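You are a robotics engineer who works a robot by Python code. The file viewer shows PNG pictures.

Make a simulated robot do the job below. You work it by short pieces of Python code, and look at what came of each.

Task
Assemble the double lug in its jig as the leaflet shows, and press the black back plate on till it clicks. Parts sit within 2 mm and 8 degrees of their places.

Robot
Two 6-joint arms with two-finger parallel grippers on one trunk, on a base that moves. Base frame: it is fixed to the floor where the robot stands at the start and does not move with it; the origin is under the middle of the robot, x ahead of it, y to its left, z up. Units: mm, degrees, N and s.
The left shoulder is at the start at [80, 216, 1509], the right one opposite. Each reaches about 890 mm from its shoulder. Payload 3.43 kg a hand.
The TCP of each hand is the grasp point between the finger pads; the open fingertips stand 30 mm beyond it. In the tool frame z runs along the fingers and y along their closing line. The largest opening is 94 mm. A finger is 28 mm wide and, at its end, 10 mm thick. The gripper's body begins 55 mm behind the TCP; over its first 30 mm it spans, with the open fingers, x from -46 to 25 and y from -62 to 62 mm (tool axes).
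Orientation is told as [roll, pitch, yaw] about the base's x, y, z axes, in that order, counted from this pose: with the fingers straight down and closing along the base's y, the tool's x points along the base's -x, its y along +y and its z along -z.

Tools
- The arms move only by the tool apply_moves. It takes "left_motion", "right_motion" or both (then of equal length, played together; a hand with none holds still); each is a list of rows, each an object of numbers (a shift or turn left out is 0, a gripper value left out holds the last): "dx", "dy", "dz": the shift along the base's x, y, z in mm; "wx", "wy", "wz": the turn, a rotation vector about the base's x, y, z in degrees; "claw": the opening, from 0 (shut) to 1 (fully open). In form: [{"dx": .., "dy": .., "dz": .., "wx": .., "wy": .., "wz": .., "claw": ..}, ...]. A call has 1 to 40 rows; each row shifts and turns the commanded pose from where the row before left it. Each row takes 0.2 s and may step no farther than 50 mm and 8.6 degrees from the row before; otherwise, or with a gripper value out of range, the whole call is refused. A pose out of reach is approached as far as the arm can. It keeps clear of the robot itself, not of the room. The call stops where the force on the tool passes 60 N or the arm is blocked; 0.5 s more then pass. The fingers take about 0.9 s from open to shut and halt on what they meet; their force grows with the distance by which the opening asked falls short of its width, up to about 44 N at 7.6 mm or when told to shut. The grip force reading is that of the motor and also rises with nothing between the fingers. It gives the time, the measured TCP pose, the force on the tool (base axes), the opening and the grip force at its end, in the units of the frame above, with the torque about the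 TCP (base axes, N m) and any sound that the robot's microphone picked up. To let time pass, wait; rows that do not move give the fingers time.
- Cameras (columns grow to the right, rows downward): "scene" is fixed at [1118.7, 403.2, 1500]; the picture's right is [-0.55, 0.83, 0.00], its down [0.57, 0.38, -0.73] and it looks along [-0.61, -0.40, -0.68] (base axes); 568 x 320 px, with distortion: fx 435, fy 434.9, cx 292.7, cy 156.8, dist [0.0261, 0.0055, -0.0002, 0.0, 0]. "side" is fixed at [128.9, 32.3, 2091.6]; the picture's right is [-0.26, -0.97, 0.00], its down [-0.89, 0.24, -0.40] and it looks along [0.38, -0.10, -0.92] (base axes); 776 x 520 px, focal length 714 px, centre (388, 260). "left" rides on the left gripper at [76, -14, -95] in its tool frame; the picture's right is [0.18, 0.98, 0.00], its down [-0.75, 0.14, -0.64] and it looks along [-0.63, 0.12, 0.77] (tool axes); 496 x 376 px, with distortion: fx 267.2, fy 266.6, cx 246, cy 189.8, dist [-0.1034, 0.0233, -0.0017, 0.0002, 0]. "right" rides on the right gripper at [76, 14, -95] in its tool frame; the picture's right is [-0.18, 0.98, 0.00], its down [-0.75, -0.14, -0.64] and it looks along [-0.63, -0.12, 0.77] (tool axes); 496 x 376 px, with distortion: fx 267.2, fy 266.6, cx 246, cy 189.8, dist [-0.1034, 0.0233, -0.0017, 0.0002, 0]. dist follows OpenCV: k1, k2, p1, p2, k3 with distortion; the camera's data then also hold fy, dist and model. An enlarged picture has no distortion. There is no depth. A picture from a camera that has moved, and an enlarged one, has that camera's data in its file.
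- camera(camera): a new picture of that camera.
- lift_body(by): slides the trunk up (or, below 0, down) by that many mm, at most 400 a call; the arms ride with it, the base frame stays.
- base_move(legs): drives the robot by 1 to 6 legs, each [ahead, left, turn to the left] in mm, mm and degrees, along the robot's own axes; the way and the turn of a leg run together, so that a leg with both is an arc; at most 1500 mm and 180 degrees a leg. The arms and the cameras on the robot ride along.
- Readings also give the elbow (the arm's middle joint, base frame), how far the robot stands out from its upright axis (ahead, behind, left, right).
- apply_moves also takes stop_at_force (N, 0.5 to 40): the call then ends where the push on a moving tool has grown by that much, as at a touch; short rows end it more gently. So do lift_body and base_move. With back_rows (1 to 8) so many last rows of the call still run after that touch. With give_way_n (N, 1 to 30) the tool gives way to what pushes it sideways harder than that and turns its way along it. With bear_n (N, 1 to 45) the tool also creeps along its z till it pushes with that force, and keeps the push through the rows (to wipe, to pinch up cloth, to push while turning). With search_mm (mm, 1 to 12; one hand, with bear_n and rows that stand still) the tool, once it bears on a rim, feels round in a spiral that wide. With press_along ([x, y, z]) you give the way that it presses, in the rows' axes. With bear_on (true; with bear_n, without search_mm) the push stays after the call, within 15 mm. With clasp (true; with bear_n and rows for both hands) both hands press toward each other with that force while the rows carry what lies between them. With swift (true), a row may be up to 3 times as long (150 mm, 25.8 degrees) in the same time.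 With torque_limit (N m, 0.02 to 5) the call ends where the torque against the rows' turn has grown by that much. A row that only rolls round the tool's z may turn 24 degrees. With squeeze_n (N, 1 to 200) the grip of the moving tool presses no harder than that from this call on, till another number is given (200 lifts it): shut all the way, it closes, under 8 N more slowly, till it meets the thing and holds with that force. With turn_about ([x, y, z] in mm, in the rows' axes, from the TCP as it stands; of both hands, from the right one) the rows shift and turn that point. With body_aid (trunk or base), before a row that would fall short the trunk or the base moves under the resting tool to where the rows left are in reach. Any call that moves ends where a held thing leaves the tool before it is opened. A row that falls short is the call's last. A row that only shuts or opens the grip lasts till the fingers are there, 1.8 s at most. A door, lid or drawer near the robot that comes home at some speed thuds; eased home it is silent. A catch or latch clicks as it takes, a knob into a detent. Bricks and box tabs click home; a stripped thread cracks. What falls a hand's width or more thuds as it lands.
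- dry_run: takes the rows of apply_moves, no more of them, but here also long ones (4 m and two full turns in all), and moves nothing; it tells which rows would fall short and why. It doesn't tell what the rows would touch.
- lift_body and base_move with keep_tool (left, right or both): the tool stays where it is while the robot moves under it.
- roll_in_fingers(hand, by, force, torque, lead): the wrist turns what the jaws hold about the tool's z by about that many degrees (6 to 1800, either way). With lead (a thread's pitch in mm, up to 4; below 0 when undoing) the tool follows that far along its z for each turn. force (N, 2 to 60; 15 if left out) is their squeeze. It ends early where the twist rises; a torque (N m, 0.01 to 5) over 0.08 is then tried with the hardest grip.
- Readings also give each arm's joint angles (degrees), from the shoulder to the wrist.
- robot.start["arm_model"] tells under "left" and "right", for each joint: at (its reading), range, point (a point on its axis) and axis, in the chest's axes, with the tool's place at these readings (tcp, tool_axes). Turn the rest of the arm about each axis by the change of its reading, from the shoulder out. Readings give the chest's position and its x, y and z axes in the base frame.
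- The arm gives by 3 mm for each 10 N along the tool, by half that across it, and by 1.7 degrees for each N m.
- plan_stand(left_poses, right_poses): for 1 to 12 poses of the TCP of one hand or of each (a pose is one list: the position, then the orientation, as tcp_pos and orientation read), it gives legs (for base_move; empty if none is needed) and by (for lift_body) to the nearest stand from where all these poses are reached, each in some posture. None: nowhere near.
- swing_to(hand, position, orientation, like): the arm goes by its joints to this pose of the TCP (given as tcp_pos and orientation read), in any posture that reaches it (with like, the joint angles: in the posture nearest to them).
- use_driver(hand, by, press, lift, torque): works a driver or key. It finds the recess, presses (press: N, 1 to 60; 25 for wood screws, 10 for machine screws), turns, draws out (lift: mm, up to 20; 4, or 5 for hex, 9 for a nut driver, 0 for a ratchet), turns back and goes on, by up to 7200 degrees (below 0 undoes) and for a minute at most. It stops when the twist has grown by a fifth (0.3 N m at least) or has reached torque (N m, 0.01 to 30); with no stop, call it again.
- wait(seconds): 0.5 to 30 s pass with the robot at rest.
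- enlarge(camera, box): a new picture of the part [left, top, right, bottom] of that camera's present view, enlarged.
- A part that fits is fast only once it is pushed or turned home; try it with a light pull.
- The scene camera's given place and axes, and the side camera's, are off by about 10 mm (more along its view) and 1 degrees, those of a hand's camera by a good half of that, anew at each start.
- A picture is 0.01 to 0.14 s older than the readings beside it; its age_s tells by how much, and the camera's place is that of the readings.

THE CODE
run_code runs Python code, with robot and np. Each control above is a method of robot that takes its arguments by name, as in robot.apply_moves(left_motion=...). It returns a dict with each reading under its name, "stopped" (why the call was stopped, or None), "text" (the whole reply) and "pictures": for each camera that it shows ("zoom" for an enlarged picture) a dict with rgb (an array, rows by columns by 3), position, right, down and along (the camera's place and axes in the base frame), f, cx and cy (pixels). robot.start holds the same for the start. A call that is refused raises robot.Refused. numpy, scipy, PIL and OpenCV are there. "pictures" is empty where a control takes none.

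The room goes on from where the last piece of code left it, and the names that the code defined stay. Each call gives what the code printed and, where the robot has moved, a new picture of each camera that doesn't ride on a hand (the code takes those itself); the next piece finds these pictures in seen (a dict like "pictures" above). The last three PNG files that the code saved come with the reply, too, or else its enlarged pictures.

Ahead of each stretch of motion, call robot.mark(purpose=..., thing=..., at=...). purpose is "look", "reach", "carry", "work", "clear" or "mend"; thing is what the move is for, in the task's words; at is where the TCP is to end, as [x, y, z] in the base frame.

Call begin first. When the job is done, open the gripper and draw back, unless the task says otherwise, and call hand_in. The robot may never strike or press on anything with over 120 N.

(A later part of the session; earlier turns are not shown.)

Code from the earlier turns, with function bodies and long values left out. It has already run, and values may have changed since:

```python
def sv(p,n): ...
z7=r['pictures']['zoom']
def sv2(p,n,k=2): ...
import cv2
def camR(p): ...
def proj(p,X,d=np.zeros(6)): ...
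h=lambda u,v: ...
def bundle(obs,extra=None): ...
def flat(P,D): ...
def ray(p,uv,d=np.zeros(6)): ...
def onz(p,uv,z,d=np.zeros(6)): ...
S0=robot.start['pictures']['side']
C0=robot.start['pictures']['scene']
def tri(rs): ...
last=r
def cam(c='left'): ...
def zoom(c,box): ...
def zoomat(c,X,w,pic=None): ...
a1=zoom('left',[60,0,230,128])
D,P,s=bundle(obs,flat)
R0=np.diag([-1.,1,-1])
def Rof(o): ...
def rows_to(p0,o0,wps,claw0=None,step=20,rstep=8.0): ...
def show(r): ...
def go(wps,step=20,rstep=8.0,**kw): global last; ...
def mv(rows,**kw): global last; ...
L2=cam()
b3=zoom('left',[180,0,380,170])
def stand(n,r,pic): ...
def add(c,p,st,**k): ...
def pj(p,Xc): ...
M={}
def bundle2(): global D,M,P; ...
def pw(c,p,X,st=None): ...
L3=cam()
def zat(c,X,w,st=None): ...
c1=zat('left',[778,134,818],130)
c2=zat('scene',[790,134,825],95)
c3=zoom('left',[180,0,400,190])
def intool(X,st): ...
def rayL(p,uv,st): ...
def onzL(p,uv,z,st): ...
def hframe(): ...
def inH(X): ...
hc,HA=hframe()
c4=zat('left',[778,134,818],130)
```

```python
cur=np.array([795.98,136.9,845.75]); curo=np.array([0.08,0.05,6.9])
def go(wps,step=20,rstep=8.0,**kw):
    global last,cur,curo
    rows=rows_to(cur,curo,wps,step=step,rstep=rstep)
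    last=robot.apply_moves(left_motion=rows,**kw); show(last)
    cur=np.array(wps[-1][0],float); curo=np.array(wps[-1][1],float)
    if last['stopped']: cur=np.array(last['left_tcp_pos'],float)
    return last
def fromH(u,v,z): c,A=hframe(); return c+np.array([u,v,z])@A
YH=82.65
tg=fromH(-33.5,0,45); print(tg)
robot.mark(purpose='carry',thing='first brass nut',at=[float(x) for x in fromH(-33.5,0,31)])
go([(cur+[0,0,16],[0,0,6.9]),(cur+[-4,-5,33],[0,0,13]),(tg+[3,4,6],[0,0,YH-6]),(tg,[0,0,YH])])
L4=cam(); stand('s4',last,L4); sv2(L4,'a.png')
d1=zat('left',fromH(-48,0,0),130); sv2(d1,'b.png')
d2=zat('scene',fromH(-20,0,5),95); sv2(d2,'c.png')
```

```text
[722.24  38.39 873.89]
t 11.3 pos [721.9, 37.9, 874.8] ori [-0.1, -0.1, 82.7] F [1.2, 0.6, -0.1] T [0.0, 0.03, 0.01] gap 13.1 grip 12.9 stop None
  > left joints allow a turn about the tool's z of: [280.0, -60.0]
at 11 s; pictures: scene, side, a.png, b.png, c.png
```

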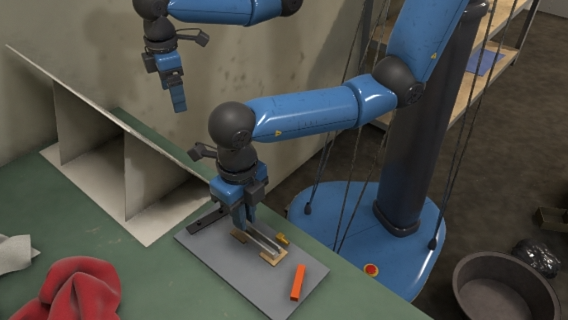

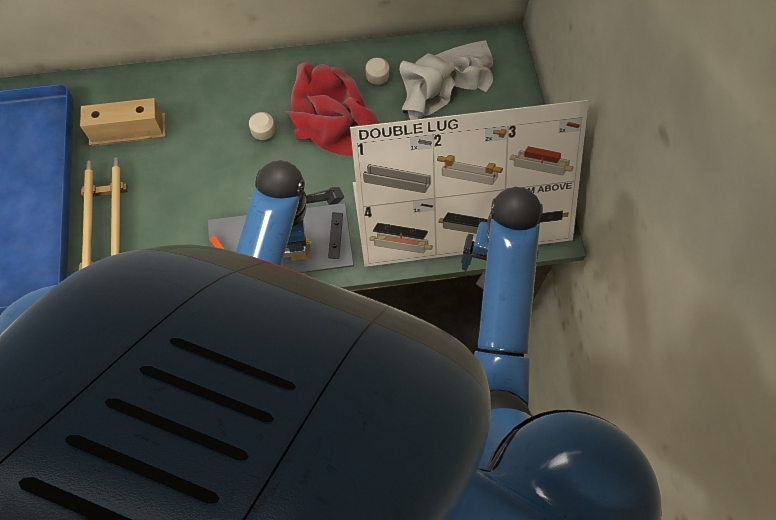

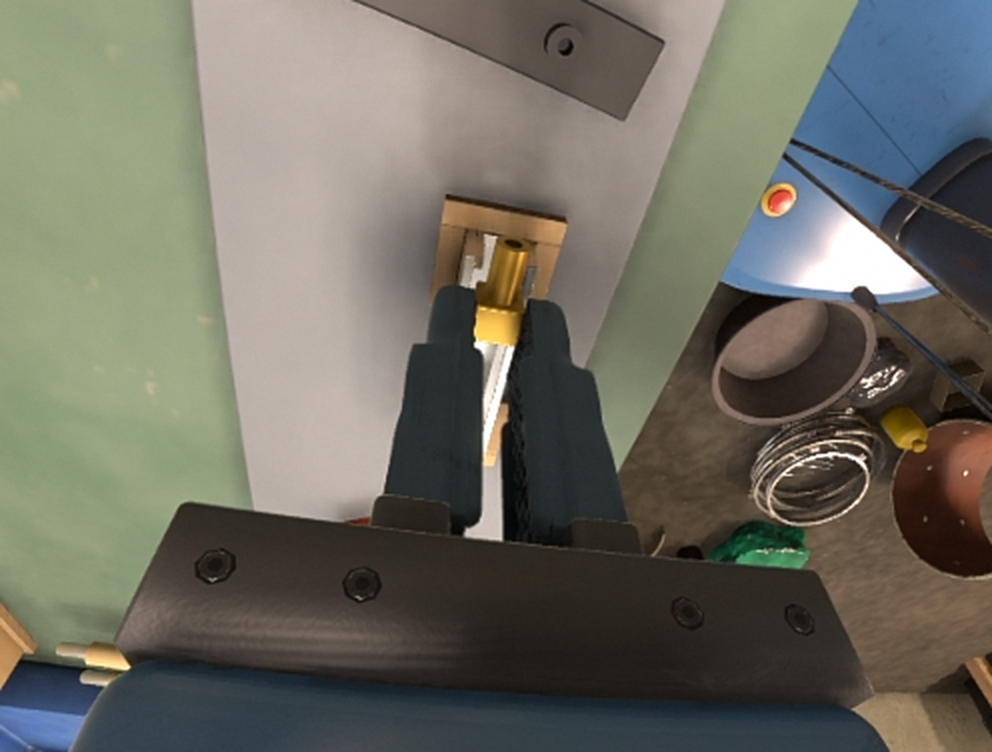

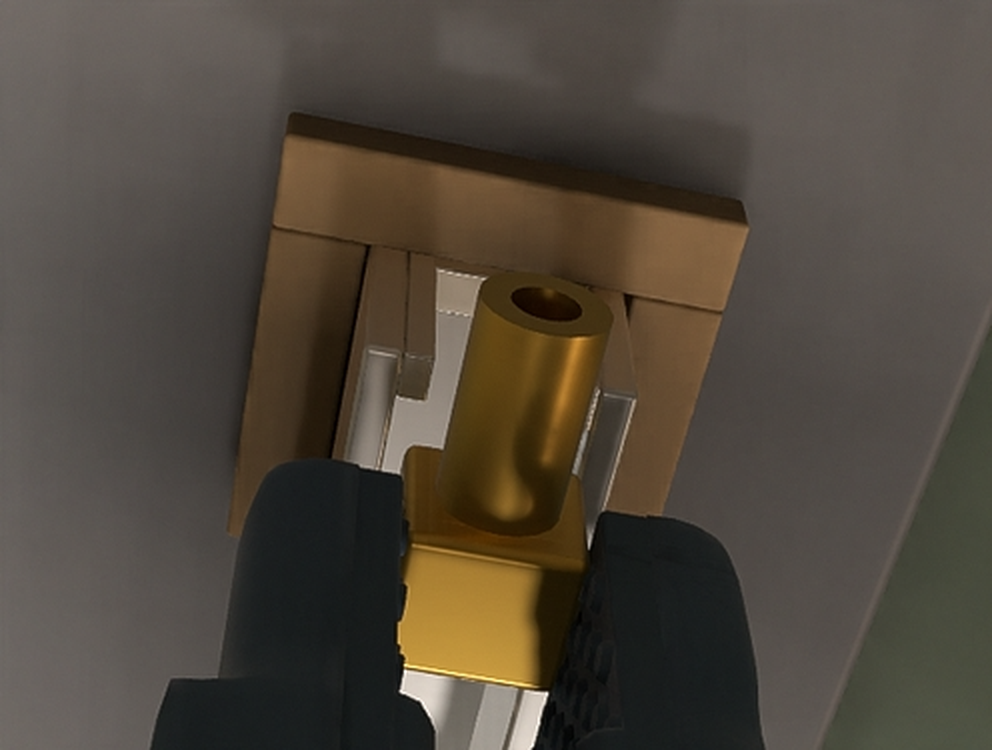

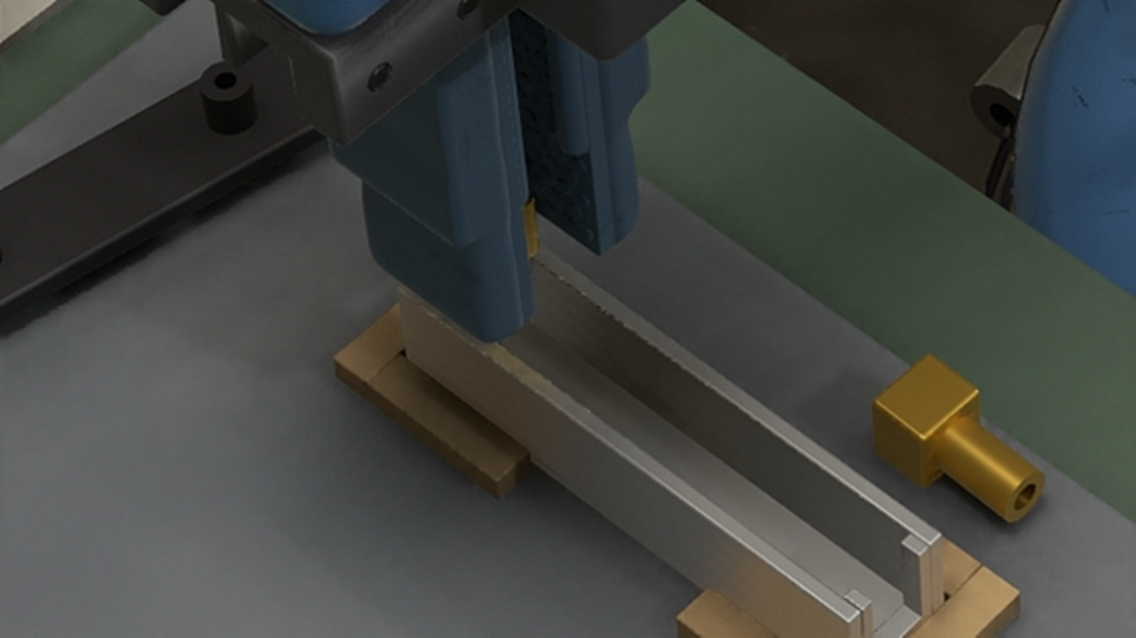

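```python
add('left',d1,'s4',Fpm=(403,475),Fpp=(598,511),hFR=(364,345),hNR=(637,396),jFR=(286,133),jNR=(750,224))
add('scene',d2,'s4',Fmp=(599,255))
add('left',L4,'s4',bossN=(565,46),pNR=(665,42),pNL=(624,121))
bundle2()
for k in ['hNR','hNL','hFL','hFR']: print(k,P[k],intool(P[k],'s4'))
def toolpt(p,uv,zt):
    o,v=rayL(p,h(*uv),(np.zeros(3),np.eye(3))); return o+v*(zt-o[2])/v[2]
print('tip',toolpt(c4,(531,232),32.4),toolpt(d1,(547,303),32.4),'head',toolpt(d1,(402,535),25.7),toolpt(d1,(591,564),25.7),'bottom',toolpt(d1,(406,445),39.7),toolpt(d1,(581,474),39.7))
zr=intool(P['hFR'],'s4')[2]; print('rib inner',toolpt(d1,(398,396),zr),toolpt(d1,(425,400),zr))
```

```text
cost 65.8 mount [ 85.81 -17.81 -97.13] [-0.46 -0.59  0.49] w 13.73 y0 0.68 bad [('hNR', 'side', None, np.float64(3.3)), ('hNL', 'left', 's0', np.float64(3.6)), ('hFR', 'left', 's0', np.float64(3.5)), ('jNL', 'left', 's0', np.float64(2.8))]
s0 [ 534.14  349.89 1072.08] [-0.26  0.09 -0.12  0.04  0.01 -0.05]
s1 [808.04 133.35 972.47] [ 0.04 -0.75  0.27 -0.03 -0.01  0.09]
s2 [799.08 134.87 865.19] [-0.62  0.57  0.09  0.01  0.03  0.  ]
s3 [795.97 136.07 846.14] [ 0.37 -0.23  0.04 -0.   -0.03 -0.03]
s4 [721.76  37.86 874.43] [-0.14 -0.04 -0.37 -0.01  0.   -0.01]
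hNR [709.65  23.73 829.14] [15.64 10.3  45.24]
hNL [722.23 122.21 829.01] [-83.64  10.36  45.54]
hFL [743.53 119.36 829.24] [-83.52 -11.13  45.36]
hFR [730.66  20.95 829.09] [ 15.72 -10.89  45.34]
tip [27.62  0.15 32.4 ] [27.68  0.17 32.4 ] head [11.37 -6.95 25.7 ] [11.66  6.87 25.7 ] bottom [10.86 -6.85 39.7 ] [11.05  6.97 39.7 ]
rib inner [11.92 -7.8  45.34] [12.   -5.65 45.34]
at 11 s; pictures: none, as the robot has not moved
```

```python
cur=M['T']['s4'][0].copy()
def tv(x,y,z): return Rof(curo).as_matrix()@R0@np.array([x,y,z],float)
o=[0,0,YH]
go([(cur+tv(-0.35,-0.35,3),o),(cur+tv(-0.35,-0.35,10),o),(cur+tv(0.1,-0.35,14.5),o)],step=3.6,stop_at_force=4)
L5=cam(); stand('s5',last,L5)
e1=zat('left',fromH(-48,0,0),130); sv2(e1,'b.png')
e2=zat('scene',fromH(-20,0,5),95); sv2(e2,'c.png')
```

```text
t 12.6 pos [722.0, 37.9, 859.4] ori [0.0, 0.0, 82.6] F [0.4, -0.4, -0.9] T [0.0, 0.0, -0.02] gap 13.1 grip 13.1 stop None
  > left joints allow a turn about the tool's z of: [280.0, -60.0]
at 13 s; pictures: scene, side, b.png, c.png
```

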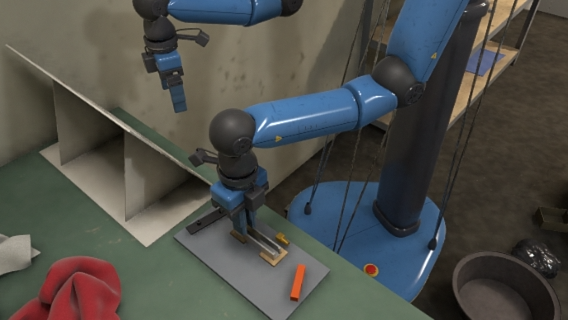

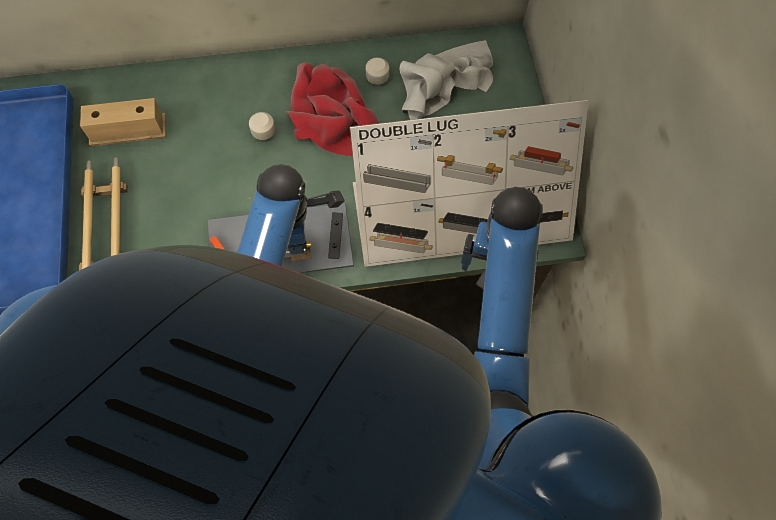

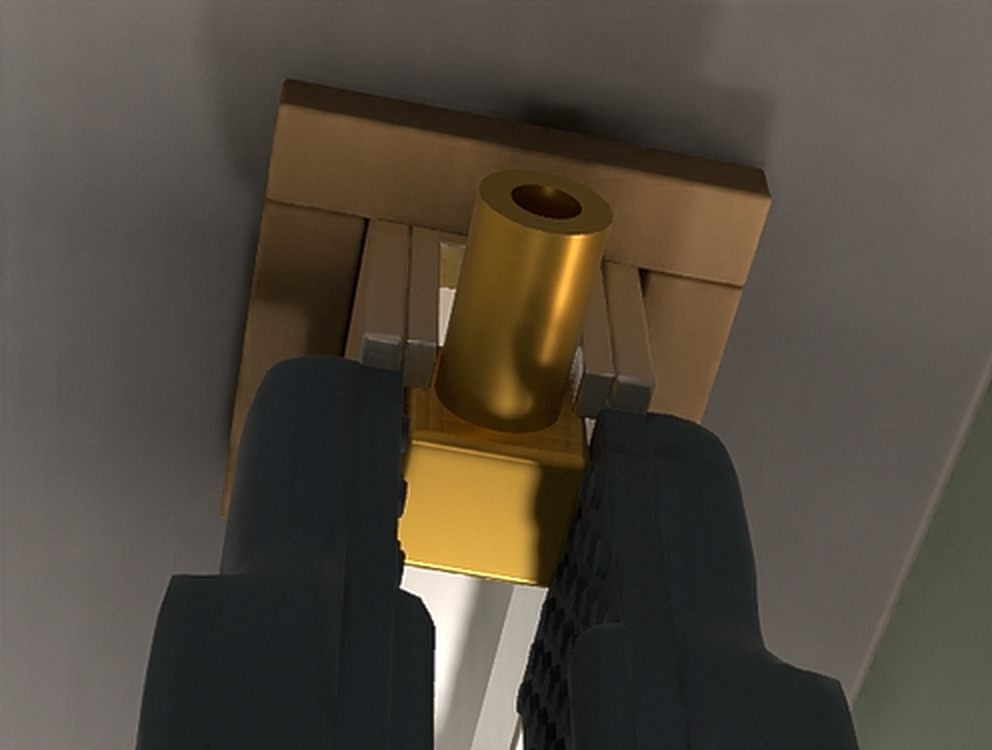

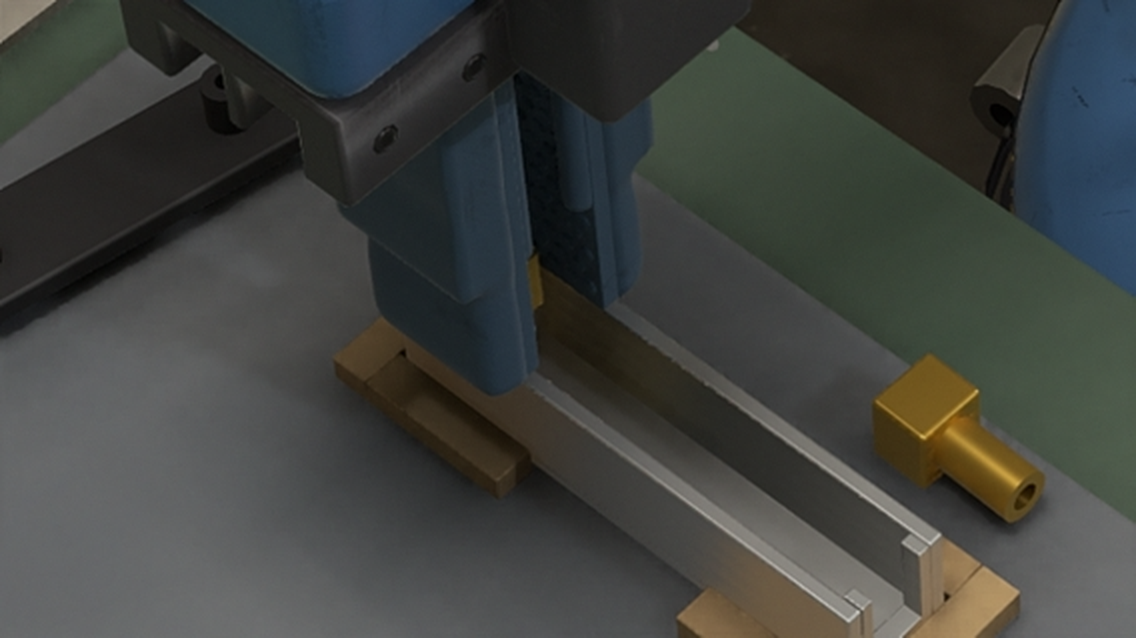

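```python
add('left',e1,'s5',hFR=(363,332),hNR=(655,385),jFR=(280,102),jNR=(772,199))
bundle2()
zr=intool(P['hFR'],'s5')[2]; rib=toolpt(e1,(430,388),zr); print('rib inner',rib,toolpt(e1,(575,415),zr),intool(P['hFR'],'s5'),intool(P['hNR'],'s5'))
if rib[0]<12.3:
    robot.mark(purpose='clear',thing='first brass nut',at=[float(x) for x in cur])
    mv([dict(claw=20/94)])
    e3=zat('left',fromH(-48,0,0),130); sv2(e3,'b.png')
    e4=zat('scene',fromH(-20,0,5),95); sv2(e4,'c.png')
for k in ['n1NL','n1NR','n1FL','n1FR','n1tip']: print(k,P[k],inH(P[k]))
```

```text
cost 71.8 mount [ 85.86 -17.8  -97.2 ] [-0.46 -0.57  0.47] w 13.74 y0 0.69 bad [('hNR', 'side', None, np.float64(3.9)), ('hNL', 'left', 's0', np.float64(3.6)), ('hFR', 'left', 's0', np.float64(3.7)), ('jNL', 'left', 's0', np.float64(2.8))]
s0 [ 534.18  349.94 1072.06] [-0.22  0.14 -0.14  0.05  0.   -0.06]
s1 [808.05 133.17 972.45] [ 0.05 -0.93  0.25 -0.02 -0.    0.08]
s2 [799.09 134.71 865.13] [-0.61  0.41  0.03  0.01  0.03  0.  ]
s3 [795.97 135.92 846.06] [ 0.37 -0.38 -0.04 -0.   -0.02 -0.03]
s4 [721.67  37.73 874.28] [-0.23 -0.17 -0.52  0.    0.01 -0.02]
s5 [722.08  37.89 859.66] [ 0.08 -0.01  0.26 -0.03 -0.01  0.01]
rib inner [12.4  -5.2  30.71] [12.26  5.79 30.71] [ 15.92 -10.68  30.71] [15.87 10.73 30.63]
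n1NL [690.67 107.9  820.36] [ 31.59 -40.18  -8.64]
n1NR [688.74  96.82 820.29] [ 20.36 -40.66  -8.71]
n1FL [703.9  105.68 820.36] [ 31.09 -26.76  -8.64]
n1FR [702.02  94.82 820.51] [ 20.09 -27.23  -8.49]
n1tip [699.97 123.04 813.71] [ 47.81 -32.9  -15.29]
at 13 s; pictures: none, as the robot has not moved
```

```python
cur=M['T']['s5'][0].copy()
go([(cur+tv(0.65,0,0.2),o)])
robot.mark(purpose='clear',thing='first brass nut',at=[float(x) for x in cur])
mv([dict(claw=20/94)])
e3=zat('left',fromH(-48,0,0),130); sv2(e3,'b.png')
e4=zat('scene',fromH(-20,0,5),95); sv2(e4,'c.png')
```

```text
t 13.1 pos [722.0, 37.8, 859.1] ori [0.0, 0.0, 82.6] F [0.6, -0.1, -0.2] T [0.02, -0.01, -0.01] gap 13.1 grip 12.8 stop None
  > left joints allow a turn about the tool's z of: [280.0, -60.0]
t 13.6 pos [722.2, 37.7, 859.1] ori [0.0, 0.0, 82.6] F [-0.4, -0.3, -0.4] T [0.0, 0.02, 0.02] gap 20.3 grip 0.3 stop None
  > left joints allow a turn about the tool's z of: [280.0, -60.0]
at 14 s; pictures: scene, side, b.png, c.png
```

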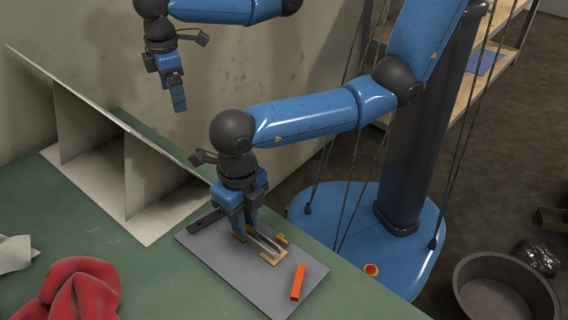

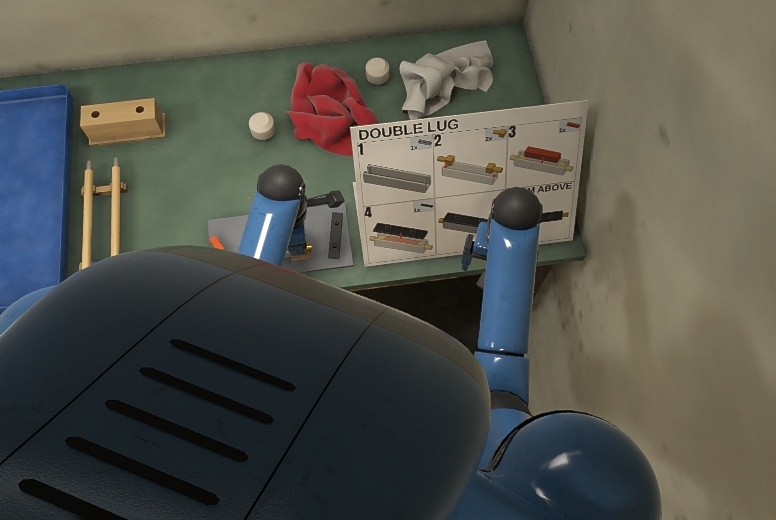

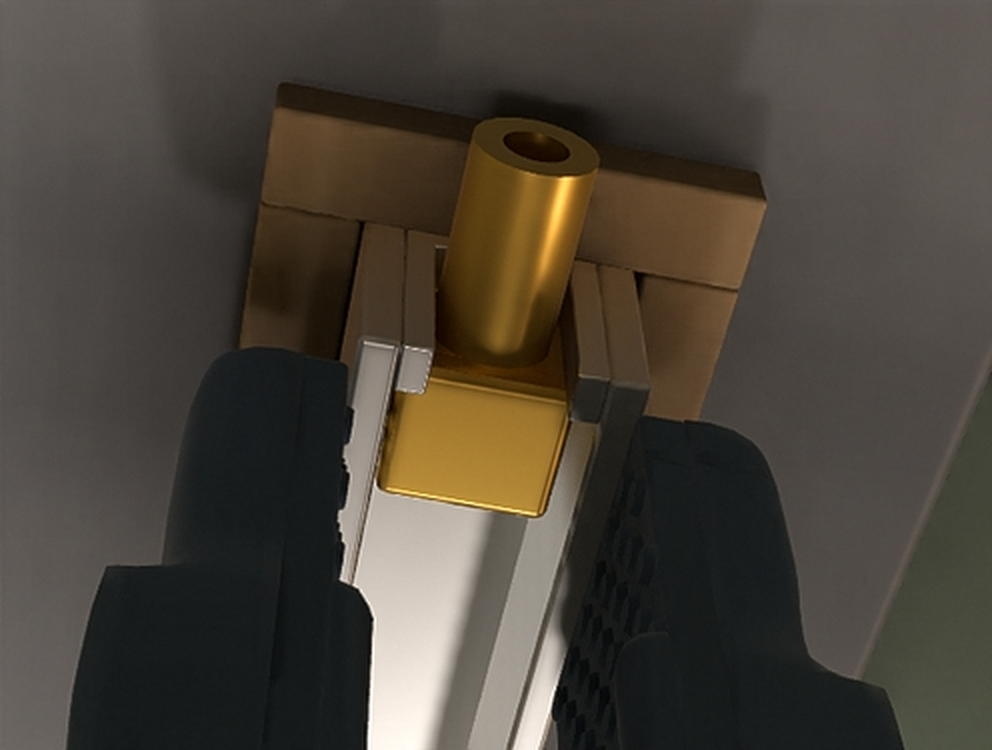

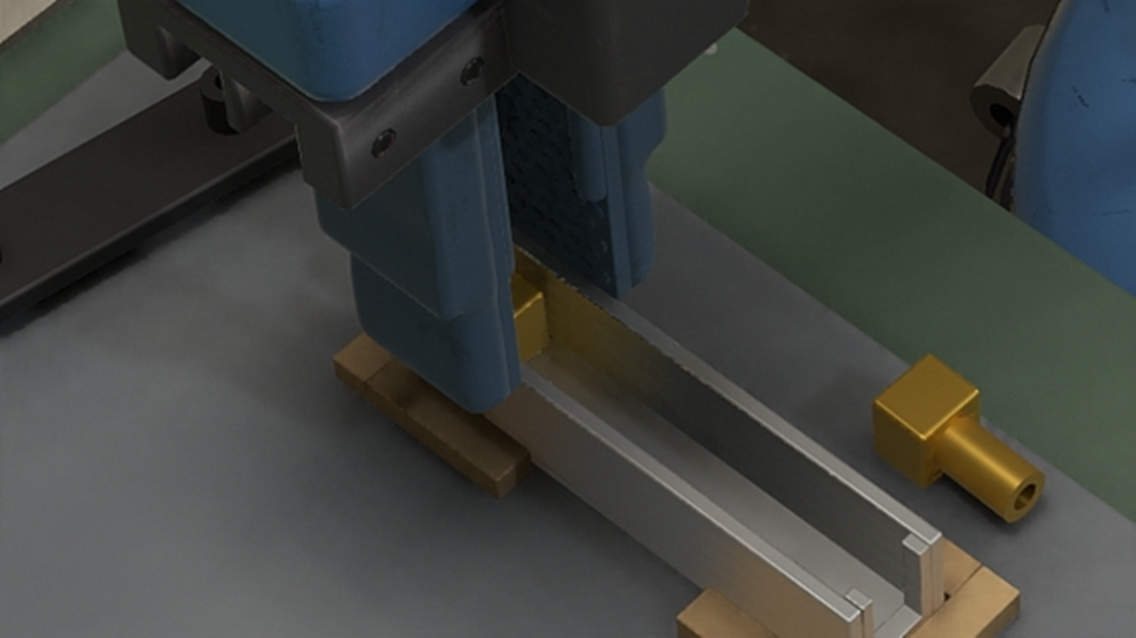

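```python
tg=fromH(30.8,-33.6,36)
robot.mark(purpose='reach',thing='second brass nut',at=[float(x) for x in fromH(30.8,-33.6,17)])
go([(cur+[0,3,8],o),(tg+[0,-3,4],[0,0,80.5]),(tg,[0,0,80.5])],step=22)
L6=cam(); stand('s6',last,L6)
f1=zat('left',fromH(25,-26,-5),130); sv2(f1,'a.png')
f2=zat('left',fromH(-25,-10,-5),200); sv2(f2,'b.png')
f3=zat('scene',fromH(0,-10,0),95); sv2(f3,'c.png')
```

```text
t 15.1 pos [697.8, 106.5, 865.9] ori [0.1, 0.0, 80.4] F [-0.4, 0.7, 0.2] T [0.03, 0.05, -0.03] gap 20.3 grip 0.0 stop None
  > left joints allow a turn about the tool's z of: [270.0, -70.0]
at 15 s; pictures: scene, side, a.png, b.png, c.png
```

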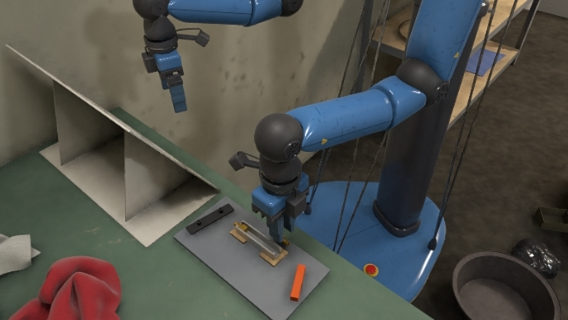

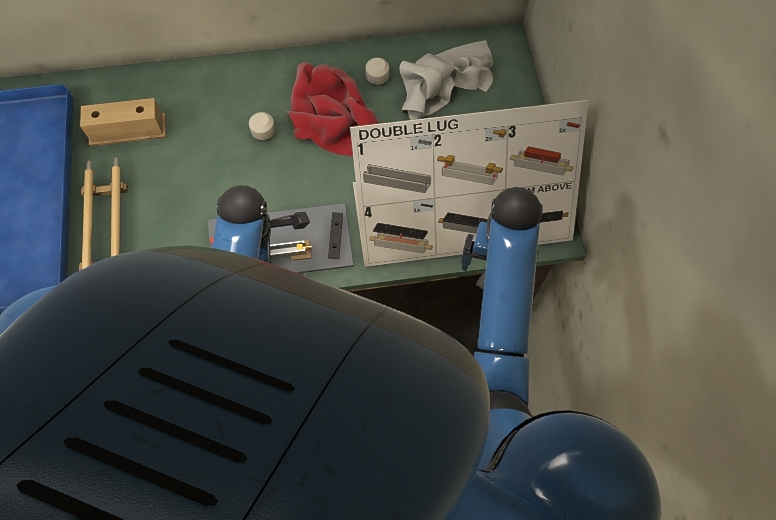

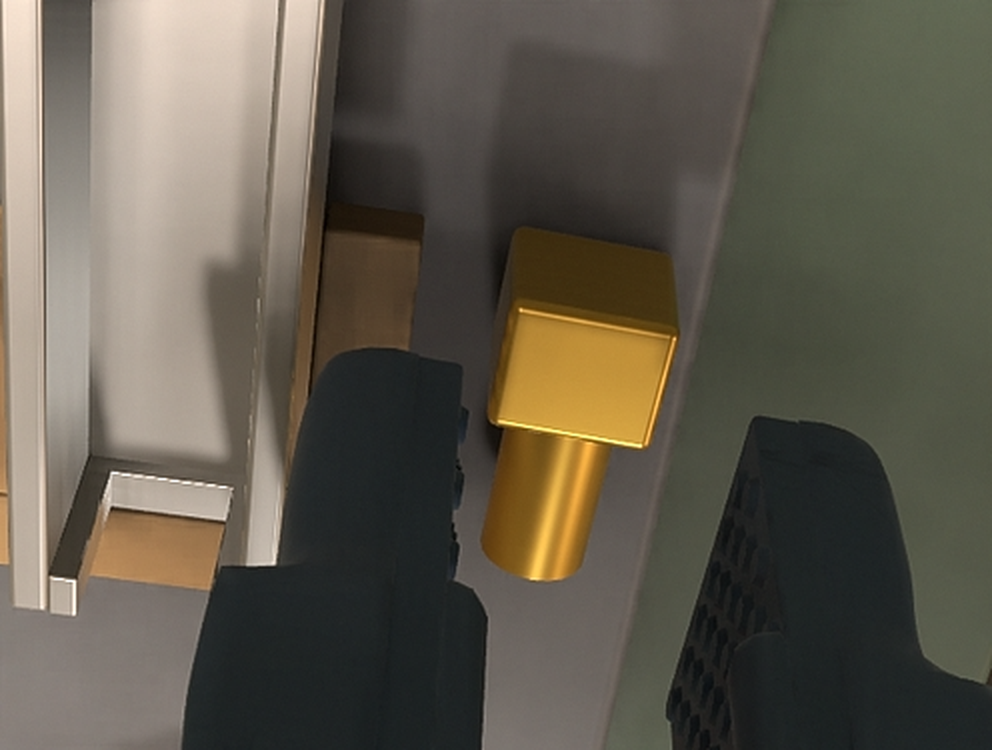

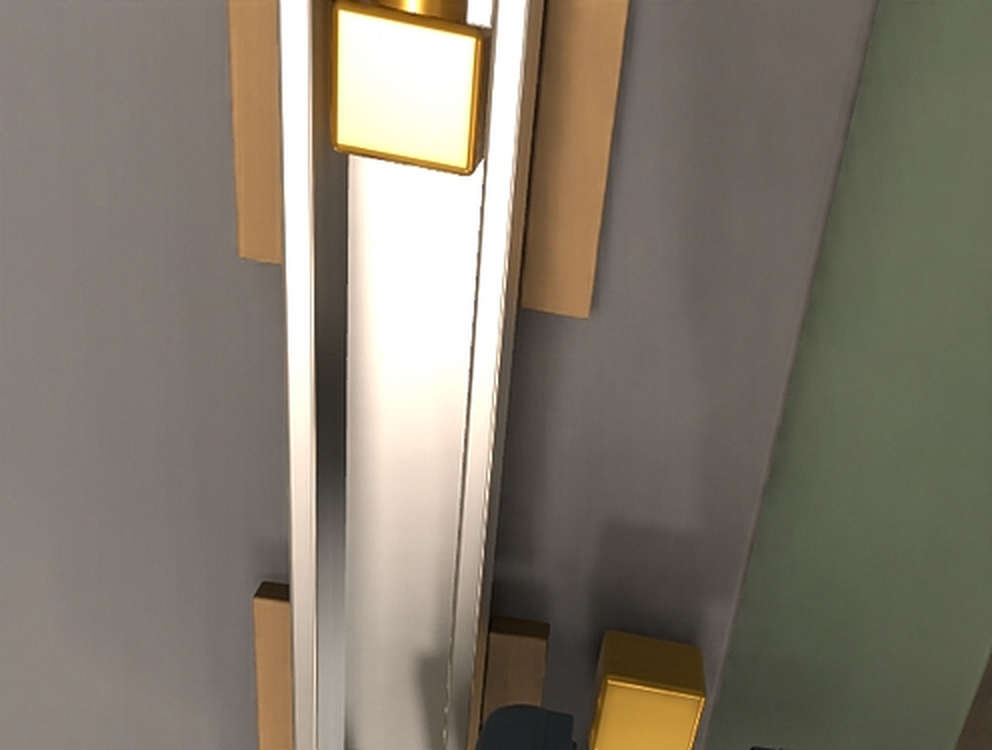

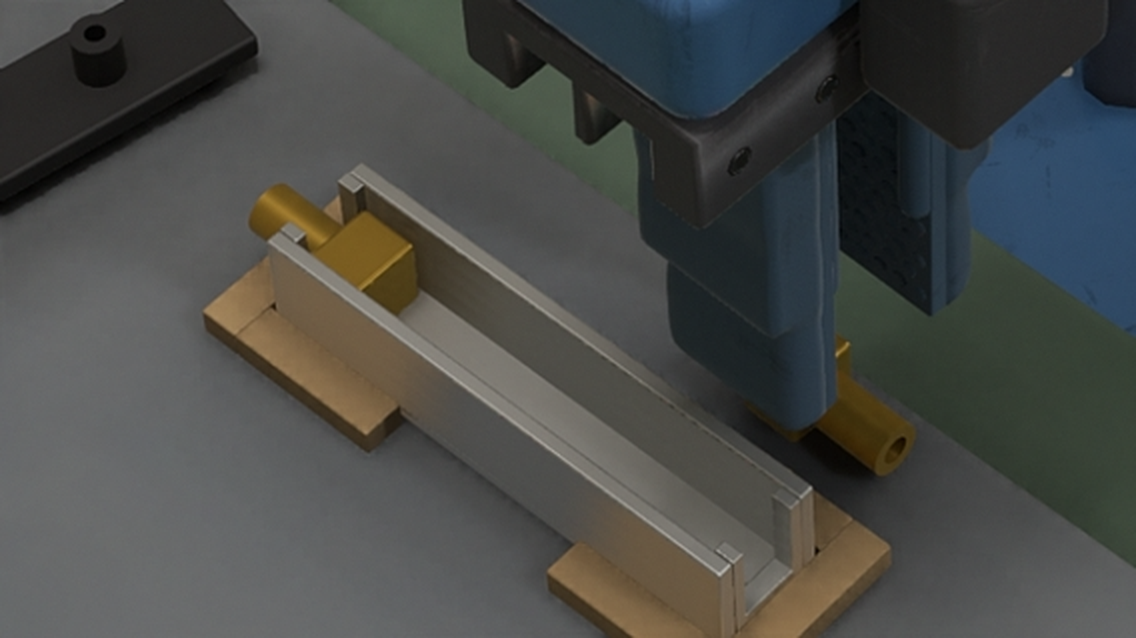

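```python
add('left',f1,'s6',Fpm=(463,364),Fpp=(753,415),n1FR=(512,299),n1NR=(681,329),n1NL=(648,452),n1FL=(491,425),hFL=(13,608))
add('scene',f3,'s6',Fmp=(931,317))
bundle2()
for k in ['n1NL','n1NR','n1FL','n1FR','n1tip','hNL','hFL']: print(k,intool(P[k],'s6'),inH(P[k]))
hc,HA=hframe(); print(hc,np.degrees(np.arctan2(HA[0,1],HA[0,0])))
for uv in [(332,3),(484,26),(472,177),(332,150)]: print('placed nut',inH(onzL(f2,uv,hc[2]-6,'s6')))
for uv in [(50,577),(76,579),(76,615),(46,611),(13,608),(246,560),(277,560)]: print('rib',inH(onzL(f1,uv,hc[2],'s6')))
for uv in [(279,5),(310,5),(498,5),(530,5),(468,23),(491,26),(295,740),(318,740),(447,700),(472,700)]: print('rim',inH(onzL(f2,uv,hc[2],'s6')))
```

```text
cost 75.1 mount [ 85.84 -17.81 -97.15] [-0.45 -0.58  0.46] w 13.72 y0 0.68 bad [('hNR', 'side', None, np.float64(3.9)), ('hNL', 'left', 's0', np.float64(3.6)), ('hFR', 'left', 's0', np.float64(3.7)), ('jNL', 'left', 's0', np.float64(2.8))]
s0 [ 534.34  349.7  1072.1 ] [-0.06 -0.1  -0.1   0.04  0.01 -0.06]
s1 [808.11 133.01 972.52] [ 0.11 -1.09  0.32 -0.02 -0.    0.09]
s2 [799.18 134.57 865.19] [-0.52  0.27  0.09  0.01  0.04  0.  ]
s3 [796.07 135.79 846.13] [ 0.47 -0.51  0.03 -0.   -0.02 -0.03]
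s4 [721.81  37.64 874.35] [-0.09 -0.26 -0.45 -0.    0.02 -0.02]
s5 [722.21  37.82 859.7 ] [ 0.21 -0.08  0.3  -0.03 -0.01  0.01]
s6 [697.35 106.68 865.6 ] [-0.45  0.18 -0.3   0.01 -0.02 -0.01]
n1NL [ 0.01  6.52 45.09] [ 31.61 -40.12  -8.6 ]
n1NR [11.39  6.61 45.45] [ 20.25 -40.66  -8.96]
n1FL [ 0.   -6.86 45.09] [ 31.11 -26.75  -8.62]
n1FR [11.24 -7.   45.32] [ 19.88 -27.05  -8.86]
n1tip [-16.42  -0.12  51.8 ] [ 47.78 -32.87 -15.31]
hNL [-19.19 -22.13  36.55] [ 49.69 -10.74  -0.1 ]
hFL [-19.93 -43.59  36.26] [49.61 10.74  0.14]
[726.55  71.27 829.12] 82.59612051209137
placed nut [-45.32   7.4   -6.  ]
placed nut [-45.85  -6.43  -6.  ]
placed nut [-33.69  -6.22  -6.  ]
placed nut [-33.77   7.39  -6.  ]
rib [46.05  7.7   0.  ]
rib [45.92  5.59  0.  ]
rib [49.67  5.57  0.  ]
rib [49.64  8.05  0.  ]
rib [49.76 10.76  0.  ]
rib [41.8  -8.16  0.  ]
rib [ 41.4  -10.67   0.  ]
rim [-44.86  10.85   0.  ]
rim [-45.29   8.17   0.  ]
rim [-47.92  -8.06   0.  ]
rim [-48.37 -10.82   0.  ]
rim [-46.24  -5.56   0.  ]
rim [-46.35  -7.58   0.  ]
rim [30.03 10.8   0.  ]
rim [29.57  7.94  0.  ]
rim [21.32 -7.78  0.  ]
rim [ 20.84 -10.82   0.  ]
at 15 s; pictures: none, as the robot has not moved
```

```python
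cur=M['T']['s6'][0].copy()
go([(cur+tv(0,-0.15,14),[0,0,80.5]),(cur+tv(0,-0.15,19.5),[0,0,80.5])],step=8)
if abs(last['left_ft_force'][2])<3:
    mv([dict(claw=0)],squeeze_n=16)
g1=zat('left',fromH(25,-26,-5),130); sv2(g1,'a.png')
```

```text
t 16.1 pos [698.8, 106.7, 845.6] ori [0.1, -0.1, 80.5] F [0.2, -0.1, 0.2] T [0.05, -0.02, -0.01] gap 20.3 grip 0.0 stop None
  > left joints allow a turn about the tool's z of: [270.0, -70.0]
t 17.6 pos [698.3, 106.8, 845.9] ori [0.2, -0.1, 80.5] F [-0.6, 0.3, 0.4] T [-0.01, 0.02, 0.02] gap 13.4 grip 13.1 stop None
  > left joints allow a turn about the tool's z of: [270.0, -70.0]
at 18 s; pictures: scene, side, a.png
```

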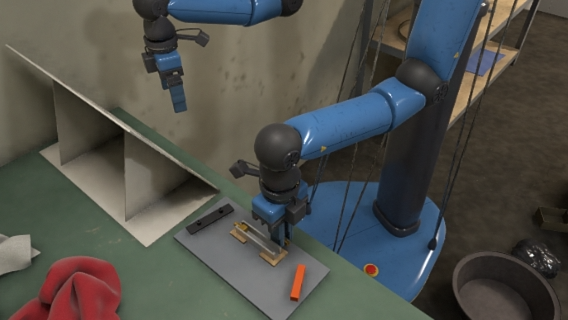

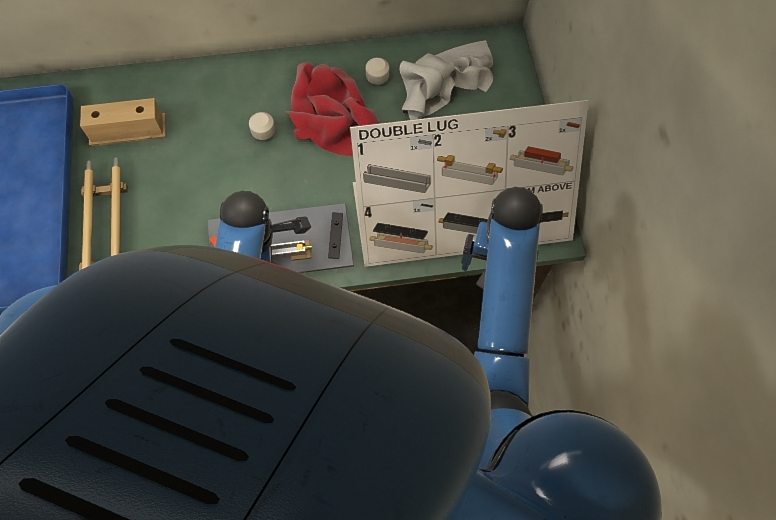

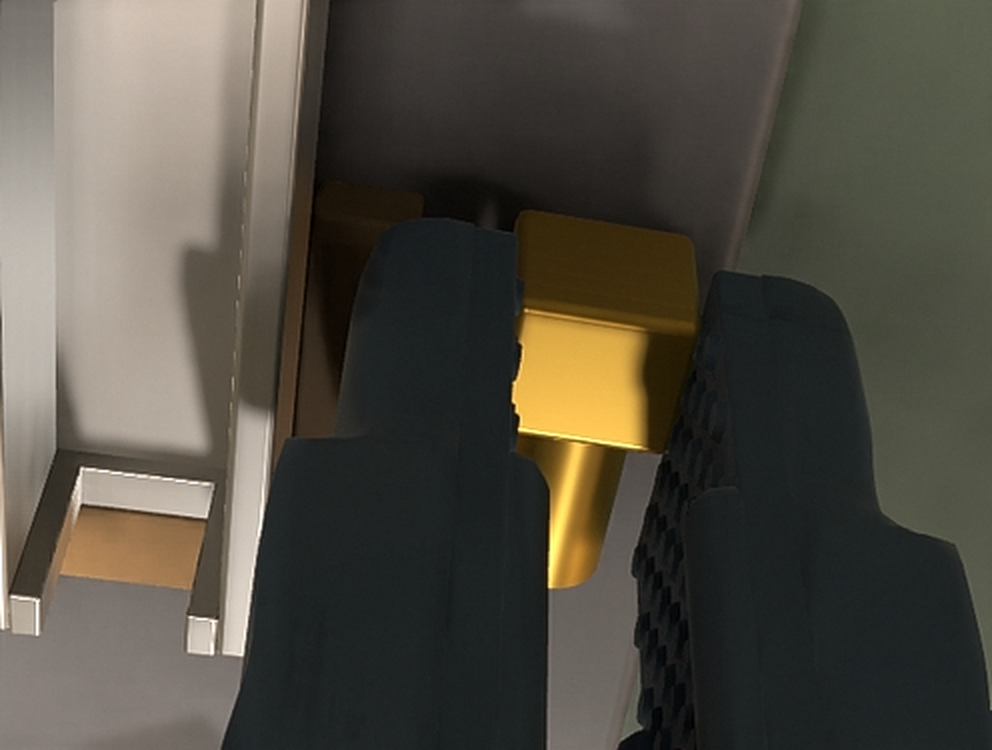

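```python
print('head',toolpt(g1,(657,453),25.9),toolpt(g1,(520,433),25.9),'bottom',toolpt(g1,(520,208),39.6),toolpt(g1,(693,235),39.6))
tg=fromH(44.8,0,44.5)
robot.mark(purpose='carry',thing='second brass nut',at=[float(x) for x in fromH(45.4,0,30.6)])
go([(cur+[0,1,22],[0,0,80.5]),(cur+[5,4,32],[0,0,81]),(tg+[-3,-1,3],[0,0,82.6]),(tg,[0,0,82.6])],step=16)
L7=cam(); stand('s7',last,L7)
g2=zat('left',fromH(38,0,0),130); sv2(g2,'a.png')
g3=zoom('left',[150,0,370,170]); sv2(g3,'b.png')
g4=zat('scene',fromH(20,0,0),95); sv2(g4,'c.png')
```

```text
head [-0.49  6.05 25.9 ] [-0.7  -4.53 25.9 ] bottom [10.59 -6.87 39.6 ] [10.91  6.79 39.6 ]
t 19.2 pos [734.0, 116.8, 873.4] ori [0.2, -0.1, 82.4] F [-0.9, 0.0, -0.1] T [0.0, 0.01, 0.01] gap 13.6 grip 13.6 stop None
  > left joints allow a turn about the tool's z of: [270.0, -70.0]
at 19 s; pictures: scene, side, a.png, b.png, c.png
```

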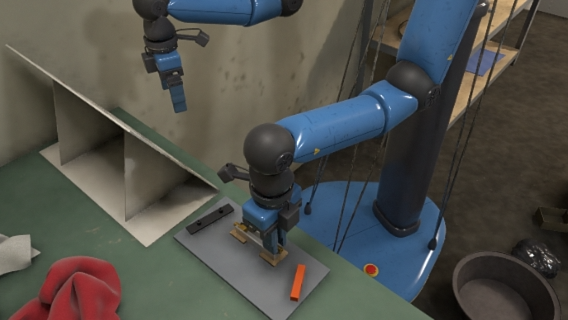

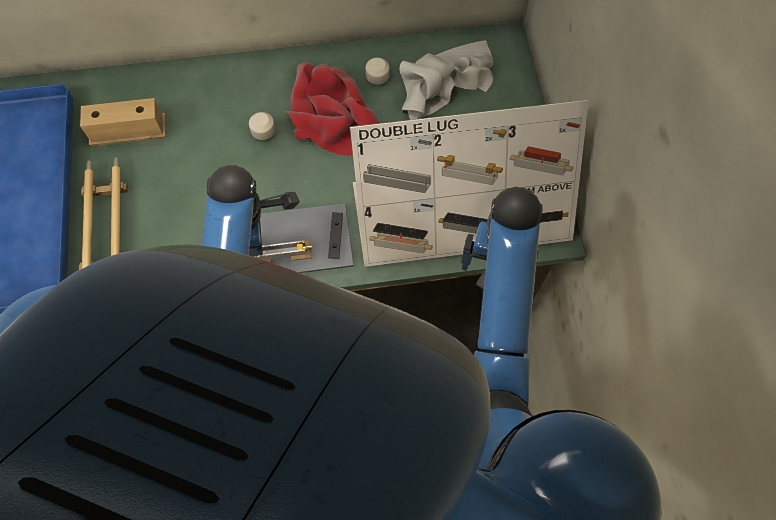

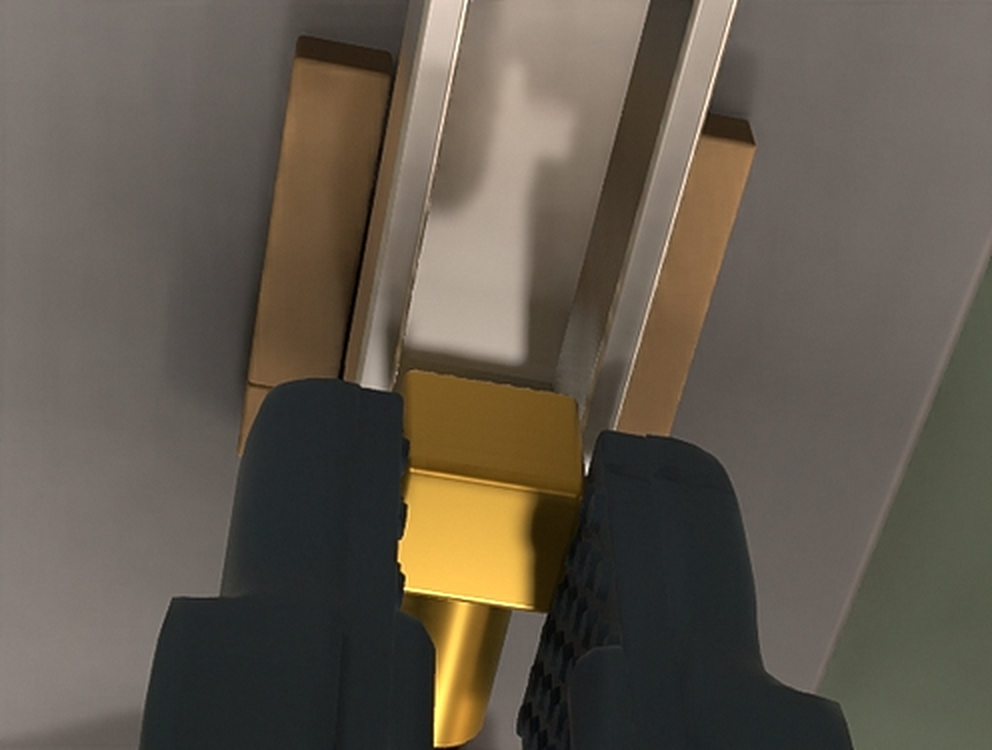

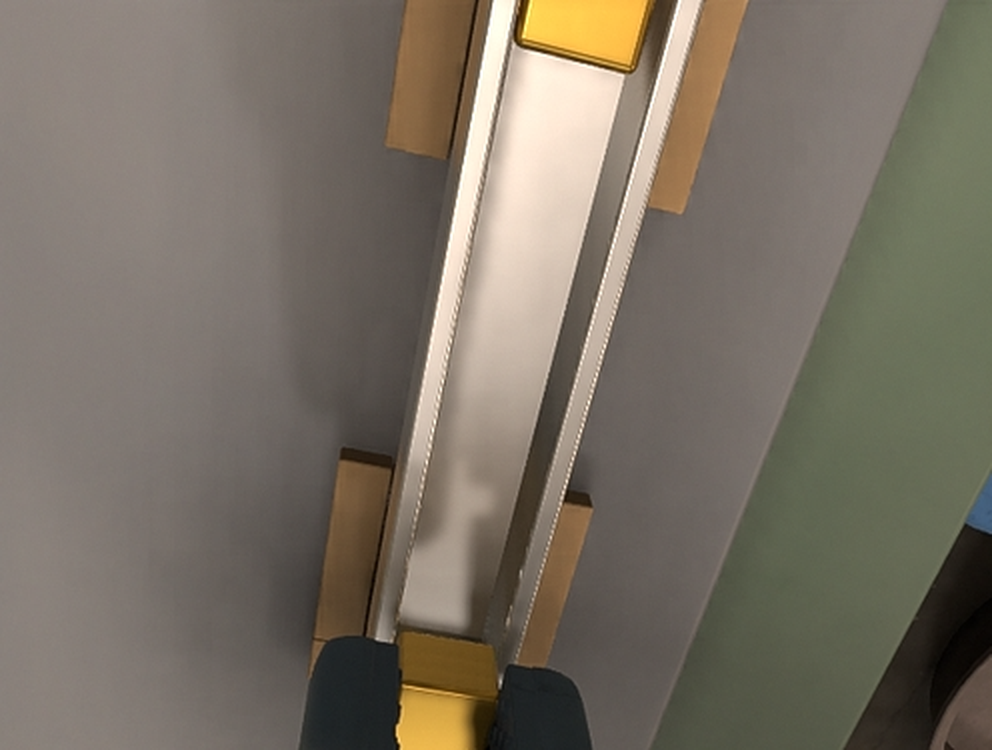

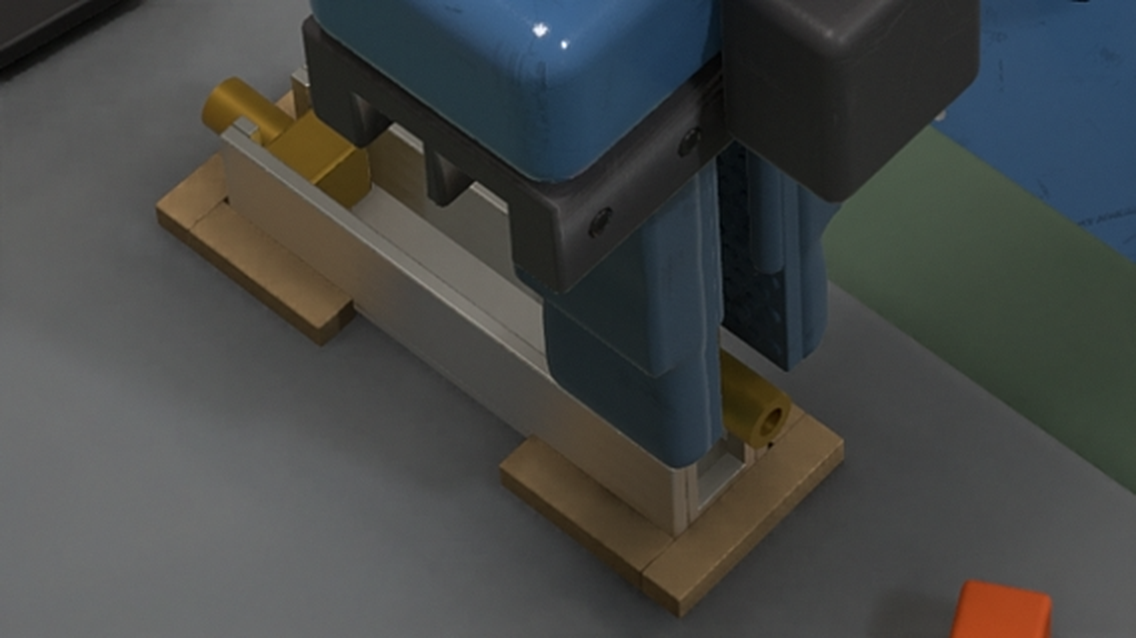

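```python
add('left',a1,'s1',jiNR=(345,67),jiFR=(462,347),jiFL=(691,292))
add('left',b3,'s2',jiFL=(111,206)); add('left',c3,'s3',jiFL=(76,239))
add('left',f2,'s6',jiFR=(239,258),jiNR=(589,318),jiFL=(254,597),jiNL=(549,639))
add('scene',z7,None,jiFR=(378,333),jiFL=(559,472))
add('left',g2,'s7',jiFL=(296,56),jiNL=(756,146)); add('left',g3,'s7',jiFR=(386,147),jiNR=(682,214)); add('scene',g4,'s7',Fmp=(787,372))
bundle2(); hc,HA=hframe()
print('TCP in H',inH(M['T']['s7'][0]))
for uv in [(431,5),(470,5),(692,5),(736,5),(361,375),(396,375),(580,415),(618,420)]: print('rim',intool(onzL(g2,uv,hc[2],'s7'),'s7'),inH(onzL(g2,uv,hc[2],'s7')))
for uv in [(514,47),(634,75)]: print('nut',inH(onzL(g3,uv,hc[2]-6,'s7')))
```

```text
cost 83.8 mount [ 85.88 -17.8  -97.12] [-0.43 -0.57  0.42] w 13.69 y0 0.68 bad [('hNR', 'side', None, np.float64(3.8)), ('hNL', 'left', 's0', np.float64(3.7)), ('hFR', 'left', 's0', np.float64(3.9)), ('jNL', 'left', 's0', np.float64(2.7))]
s0 [ 534.26  349.79 1072.13] [-0.14 -0.01 -0.07  0.04  0.01 -0.03]
s1 [808.1  133.08 972.47] [ 0.1  -1.02  0.27 -0.02 -0.01  0.12]
s2 [799.2  134.6  865.19] [-0.5   0.3   0.09  0.01  0.04 -0.  ]
s3 [796.11 135.85 846.11] [ 0.51 -0.45  0.01 -0.   -0.02 -0.02]
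s4 [721.91  37.71 874.33] [ 0.01 -0.19 -0.47 -0.    0.02 -0.01]
s5 [722.31  37.86 859.73] [ 0.31 -0.04  0.33 -0.03 -0.01  0.01]
s6 [697.38 106.93 865.47] [-0.42  0.43 -0.43  0.02 -0.03 -0.02]
s7 [733.14 115.46 873.49] [-0.86 -1.34  0.09 -0.01  0.01 -0.01]
TCP in H [44.54  0.82 44.42]
rim [36.84 -9.89 44.33] [ 7.73 10.41  0.  ]
rim [37.38 -7.18 44.34] [7.2 7.7 0. ]
rim [40.46  8.28 44.38] [ 4.19 -7.77  0.  ]
rim [41.07 11.34 44.39] [  3.59 -10.83   0.  ]
rim [ 6.63 -9.87 44.38] [37.94 10.52  0.  ]
rim [ 7.18 -7.11 44.39] [37.4   7.76  0.  ]
rim [ 6.46  8.27 44.44] [38.18 -7.63  0.  ]
rim [ 6.61 11.43 44.45] [ 38.05 -10.79   0.  ]
nut [-33.52   6.97  -6.  ]
nut [-33.64  -6.77  -6.  ]
at 19 s; pictures: none, as the robot has not moved
```

```python
cur=M['T']['s7'][0].copy(); o=[0,0,82.7]
go([(cur+tv(0.1,0.65,3),o),(cur+tv(0.1,0.65,9.5),o),(cur+tv(-0.5,0.65,13.7),o)],step=3.6,stop_at_force=4)
L8=cam(); stand('s8',last,L8)
g5=zat('left',fromH(34,0,0),130); sv2(g5,'a.png')
g6=zat('scene',fromH(20,0,0),95); sv2(g6,'c.png')
```

```text
t 20.5 pos [732.5, 115.4, 859.2] ori [0.2, -0.1, 82.4] F [0.3, -0.1, 2.2] T [-0.03, 0.03, 0.01] gap 13.6 grip 13.4 stop None
  > left joints allow a turn about the tool's z of: [270.0, -70.0]
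at 21 s; pictures: scene, side, a.png, c.png
```

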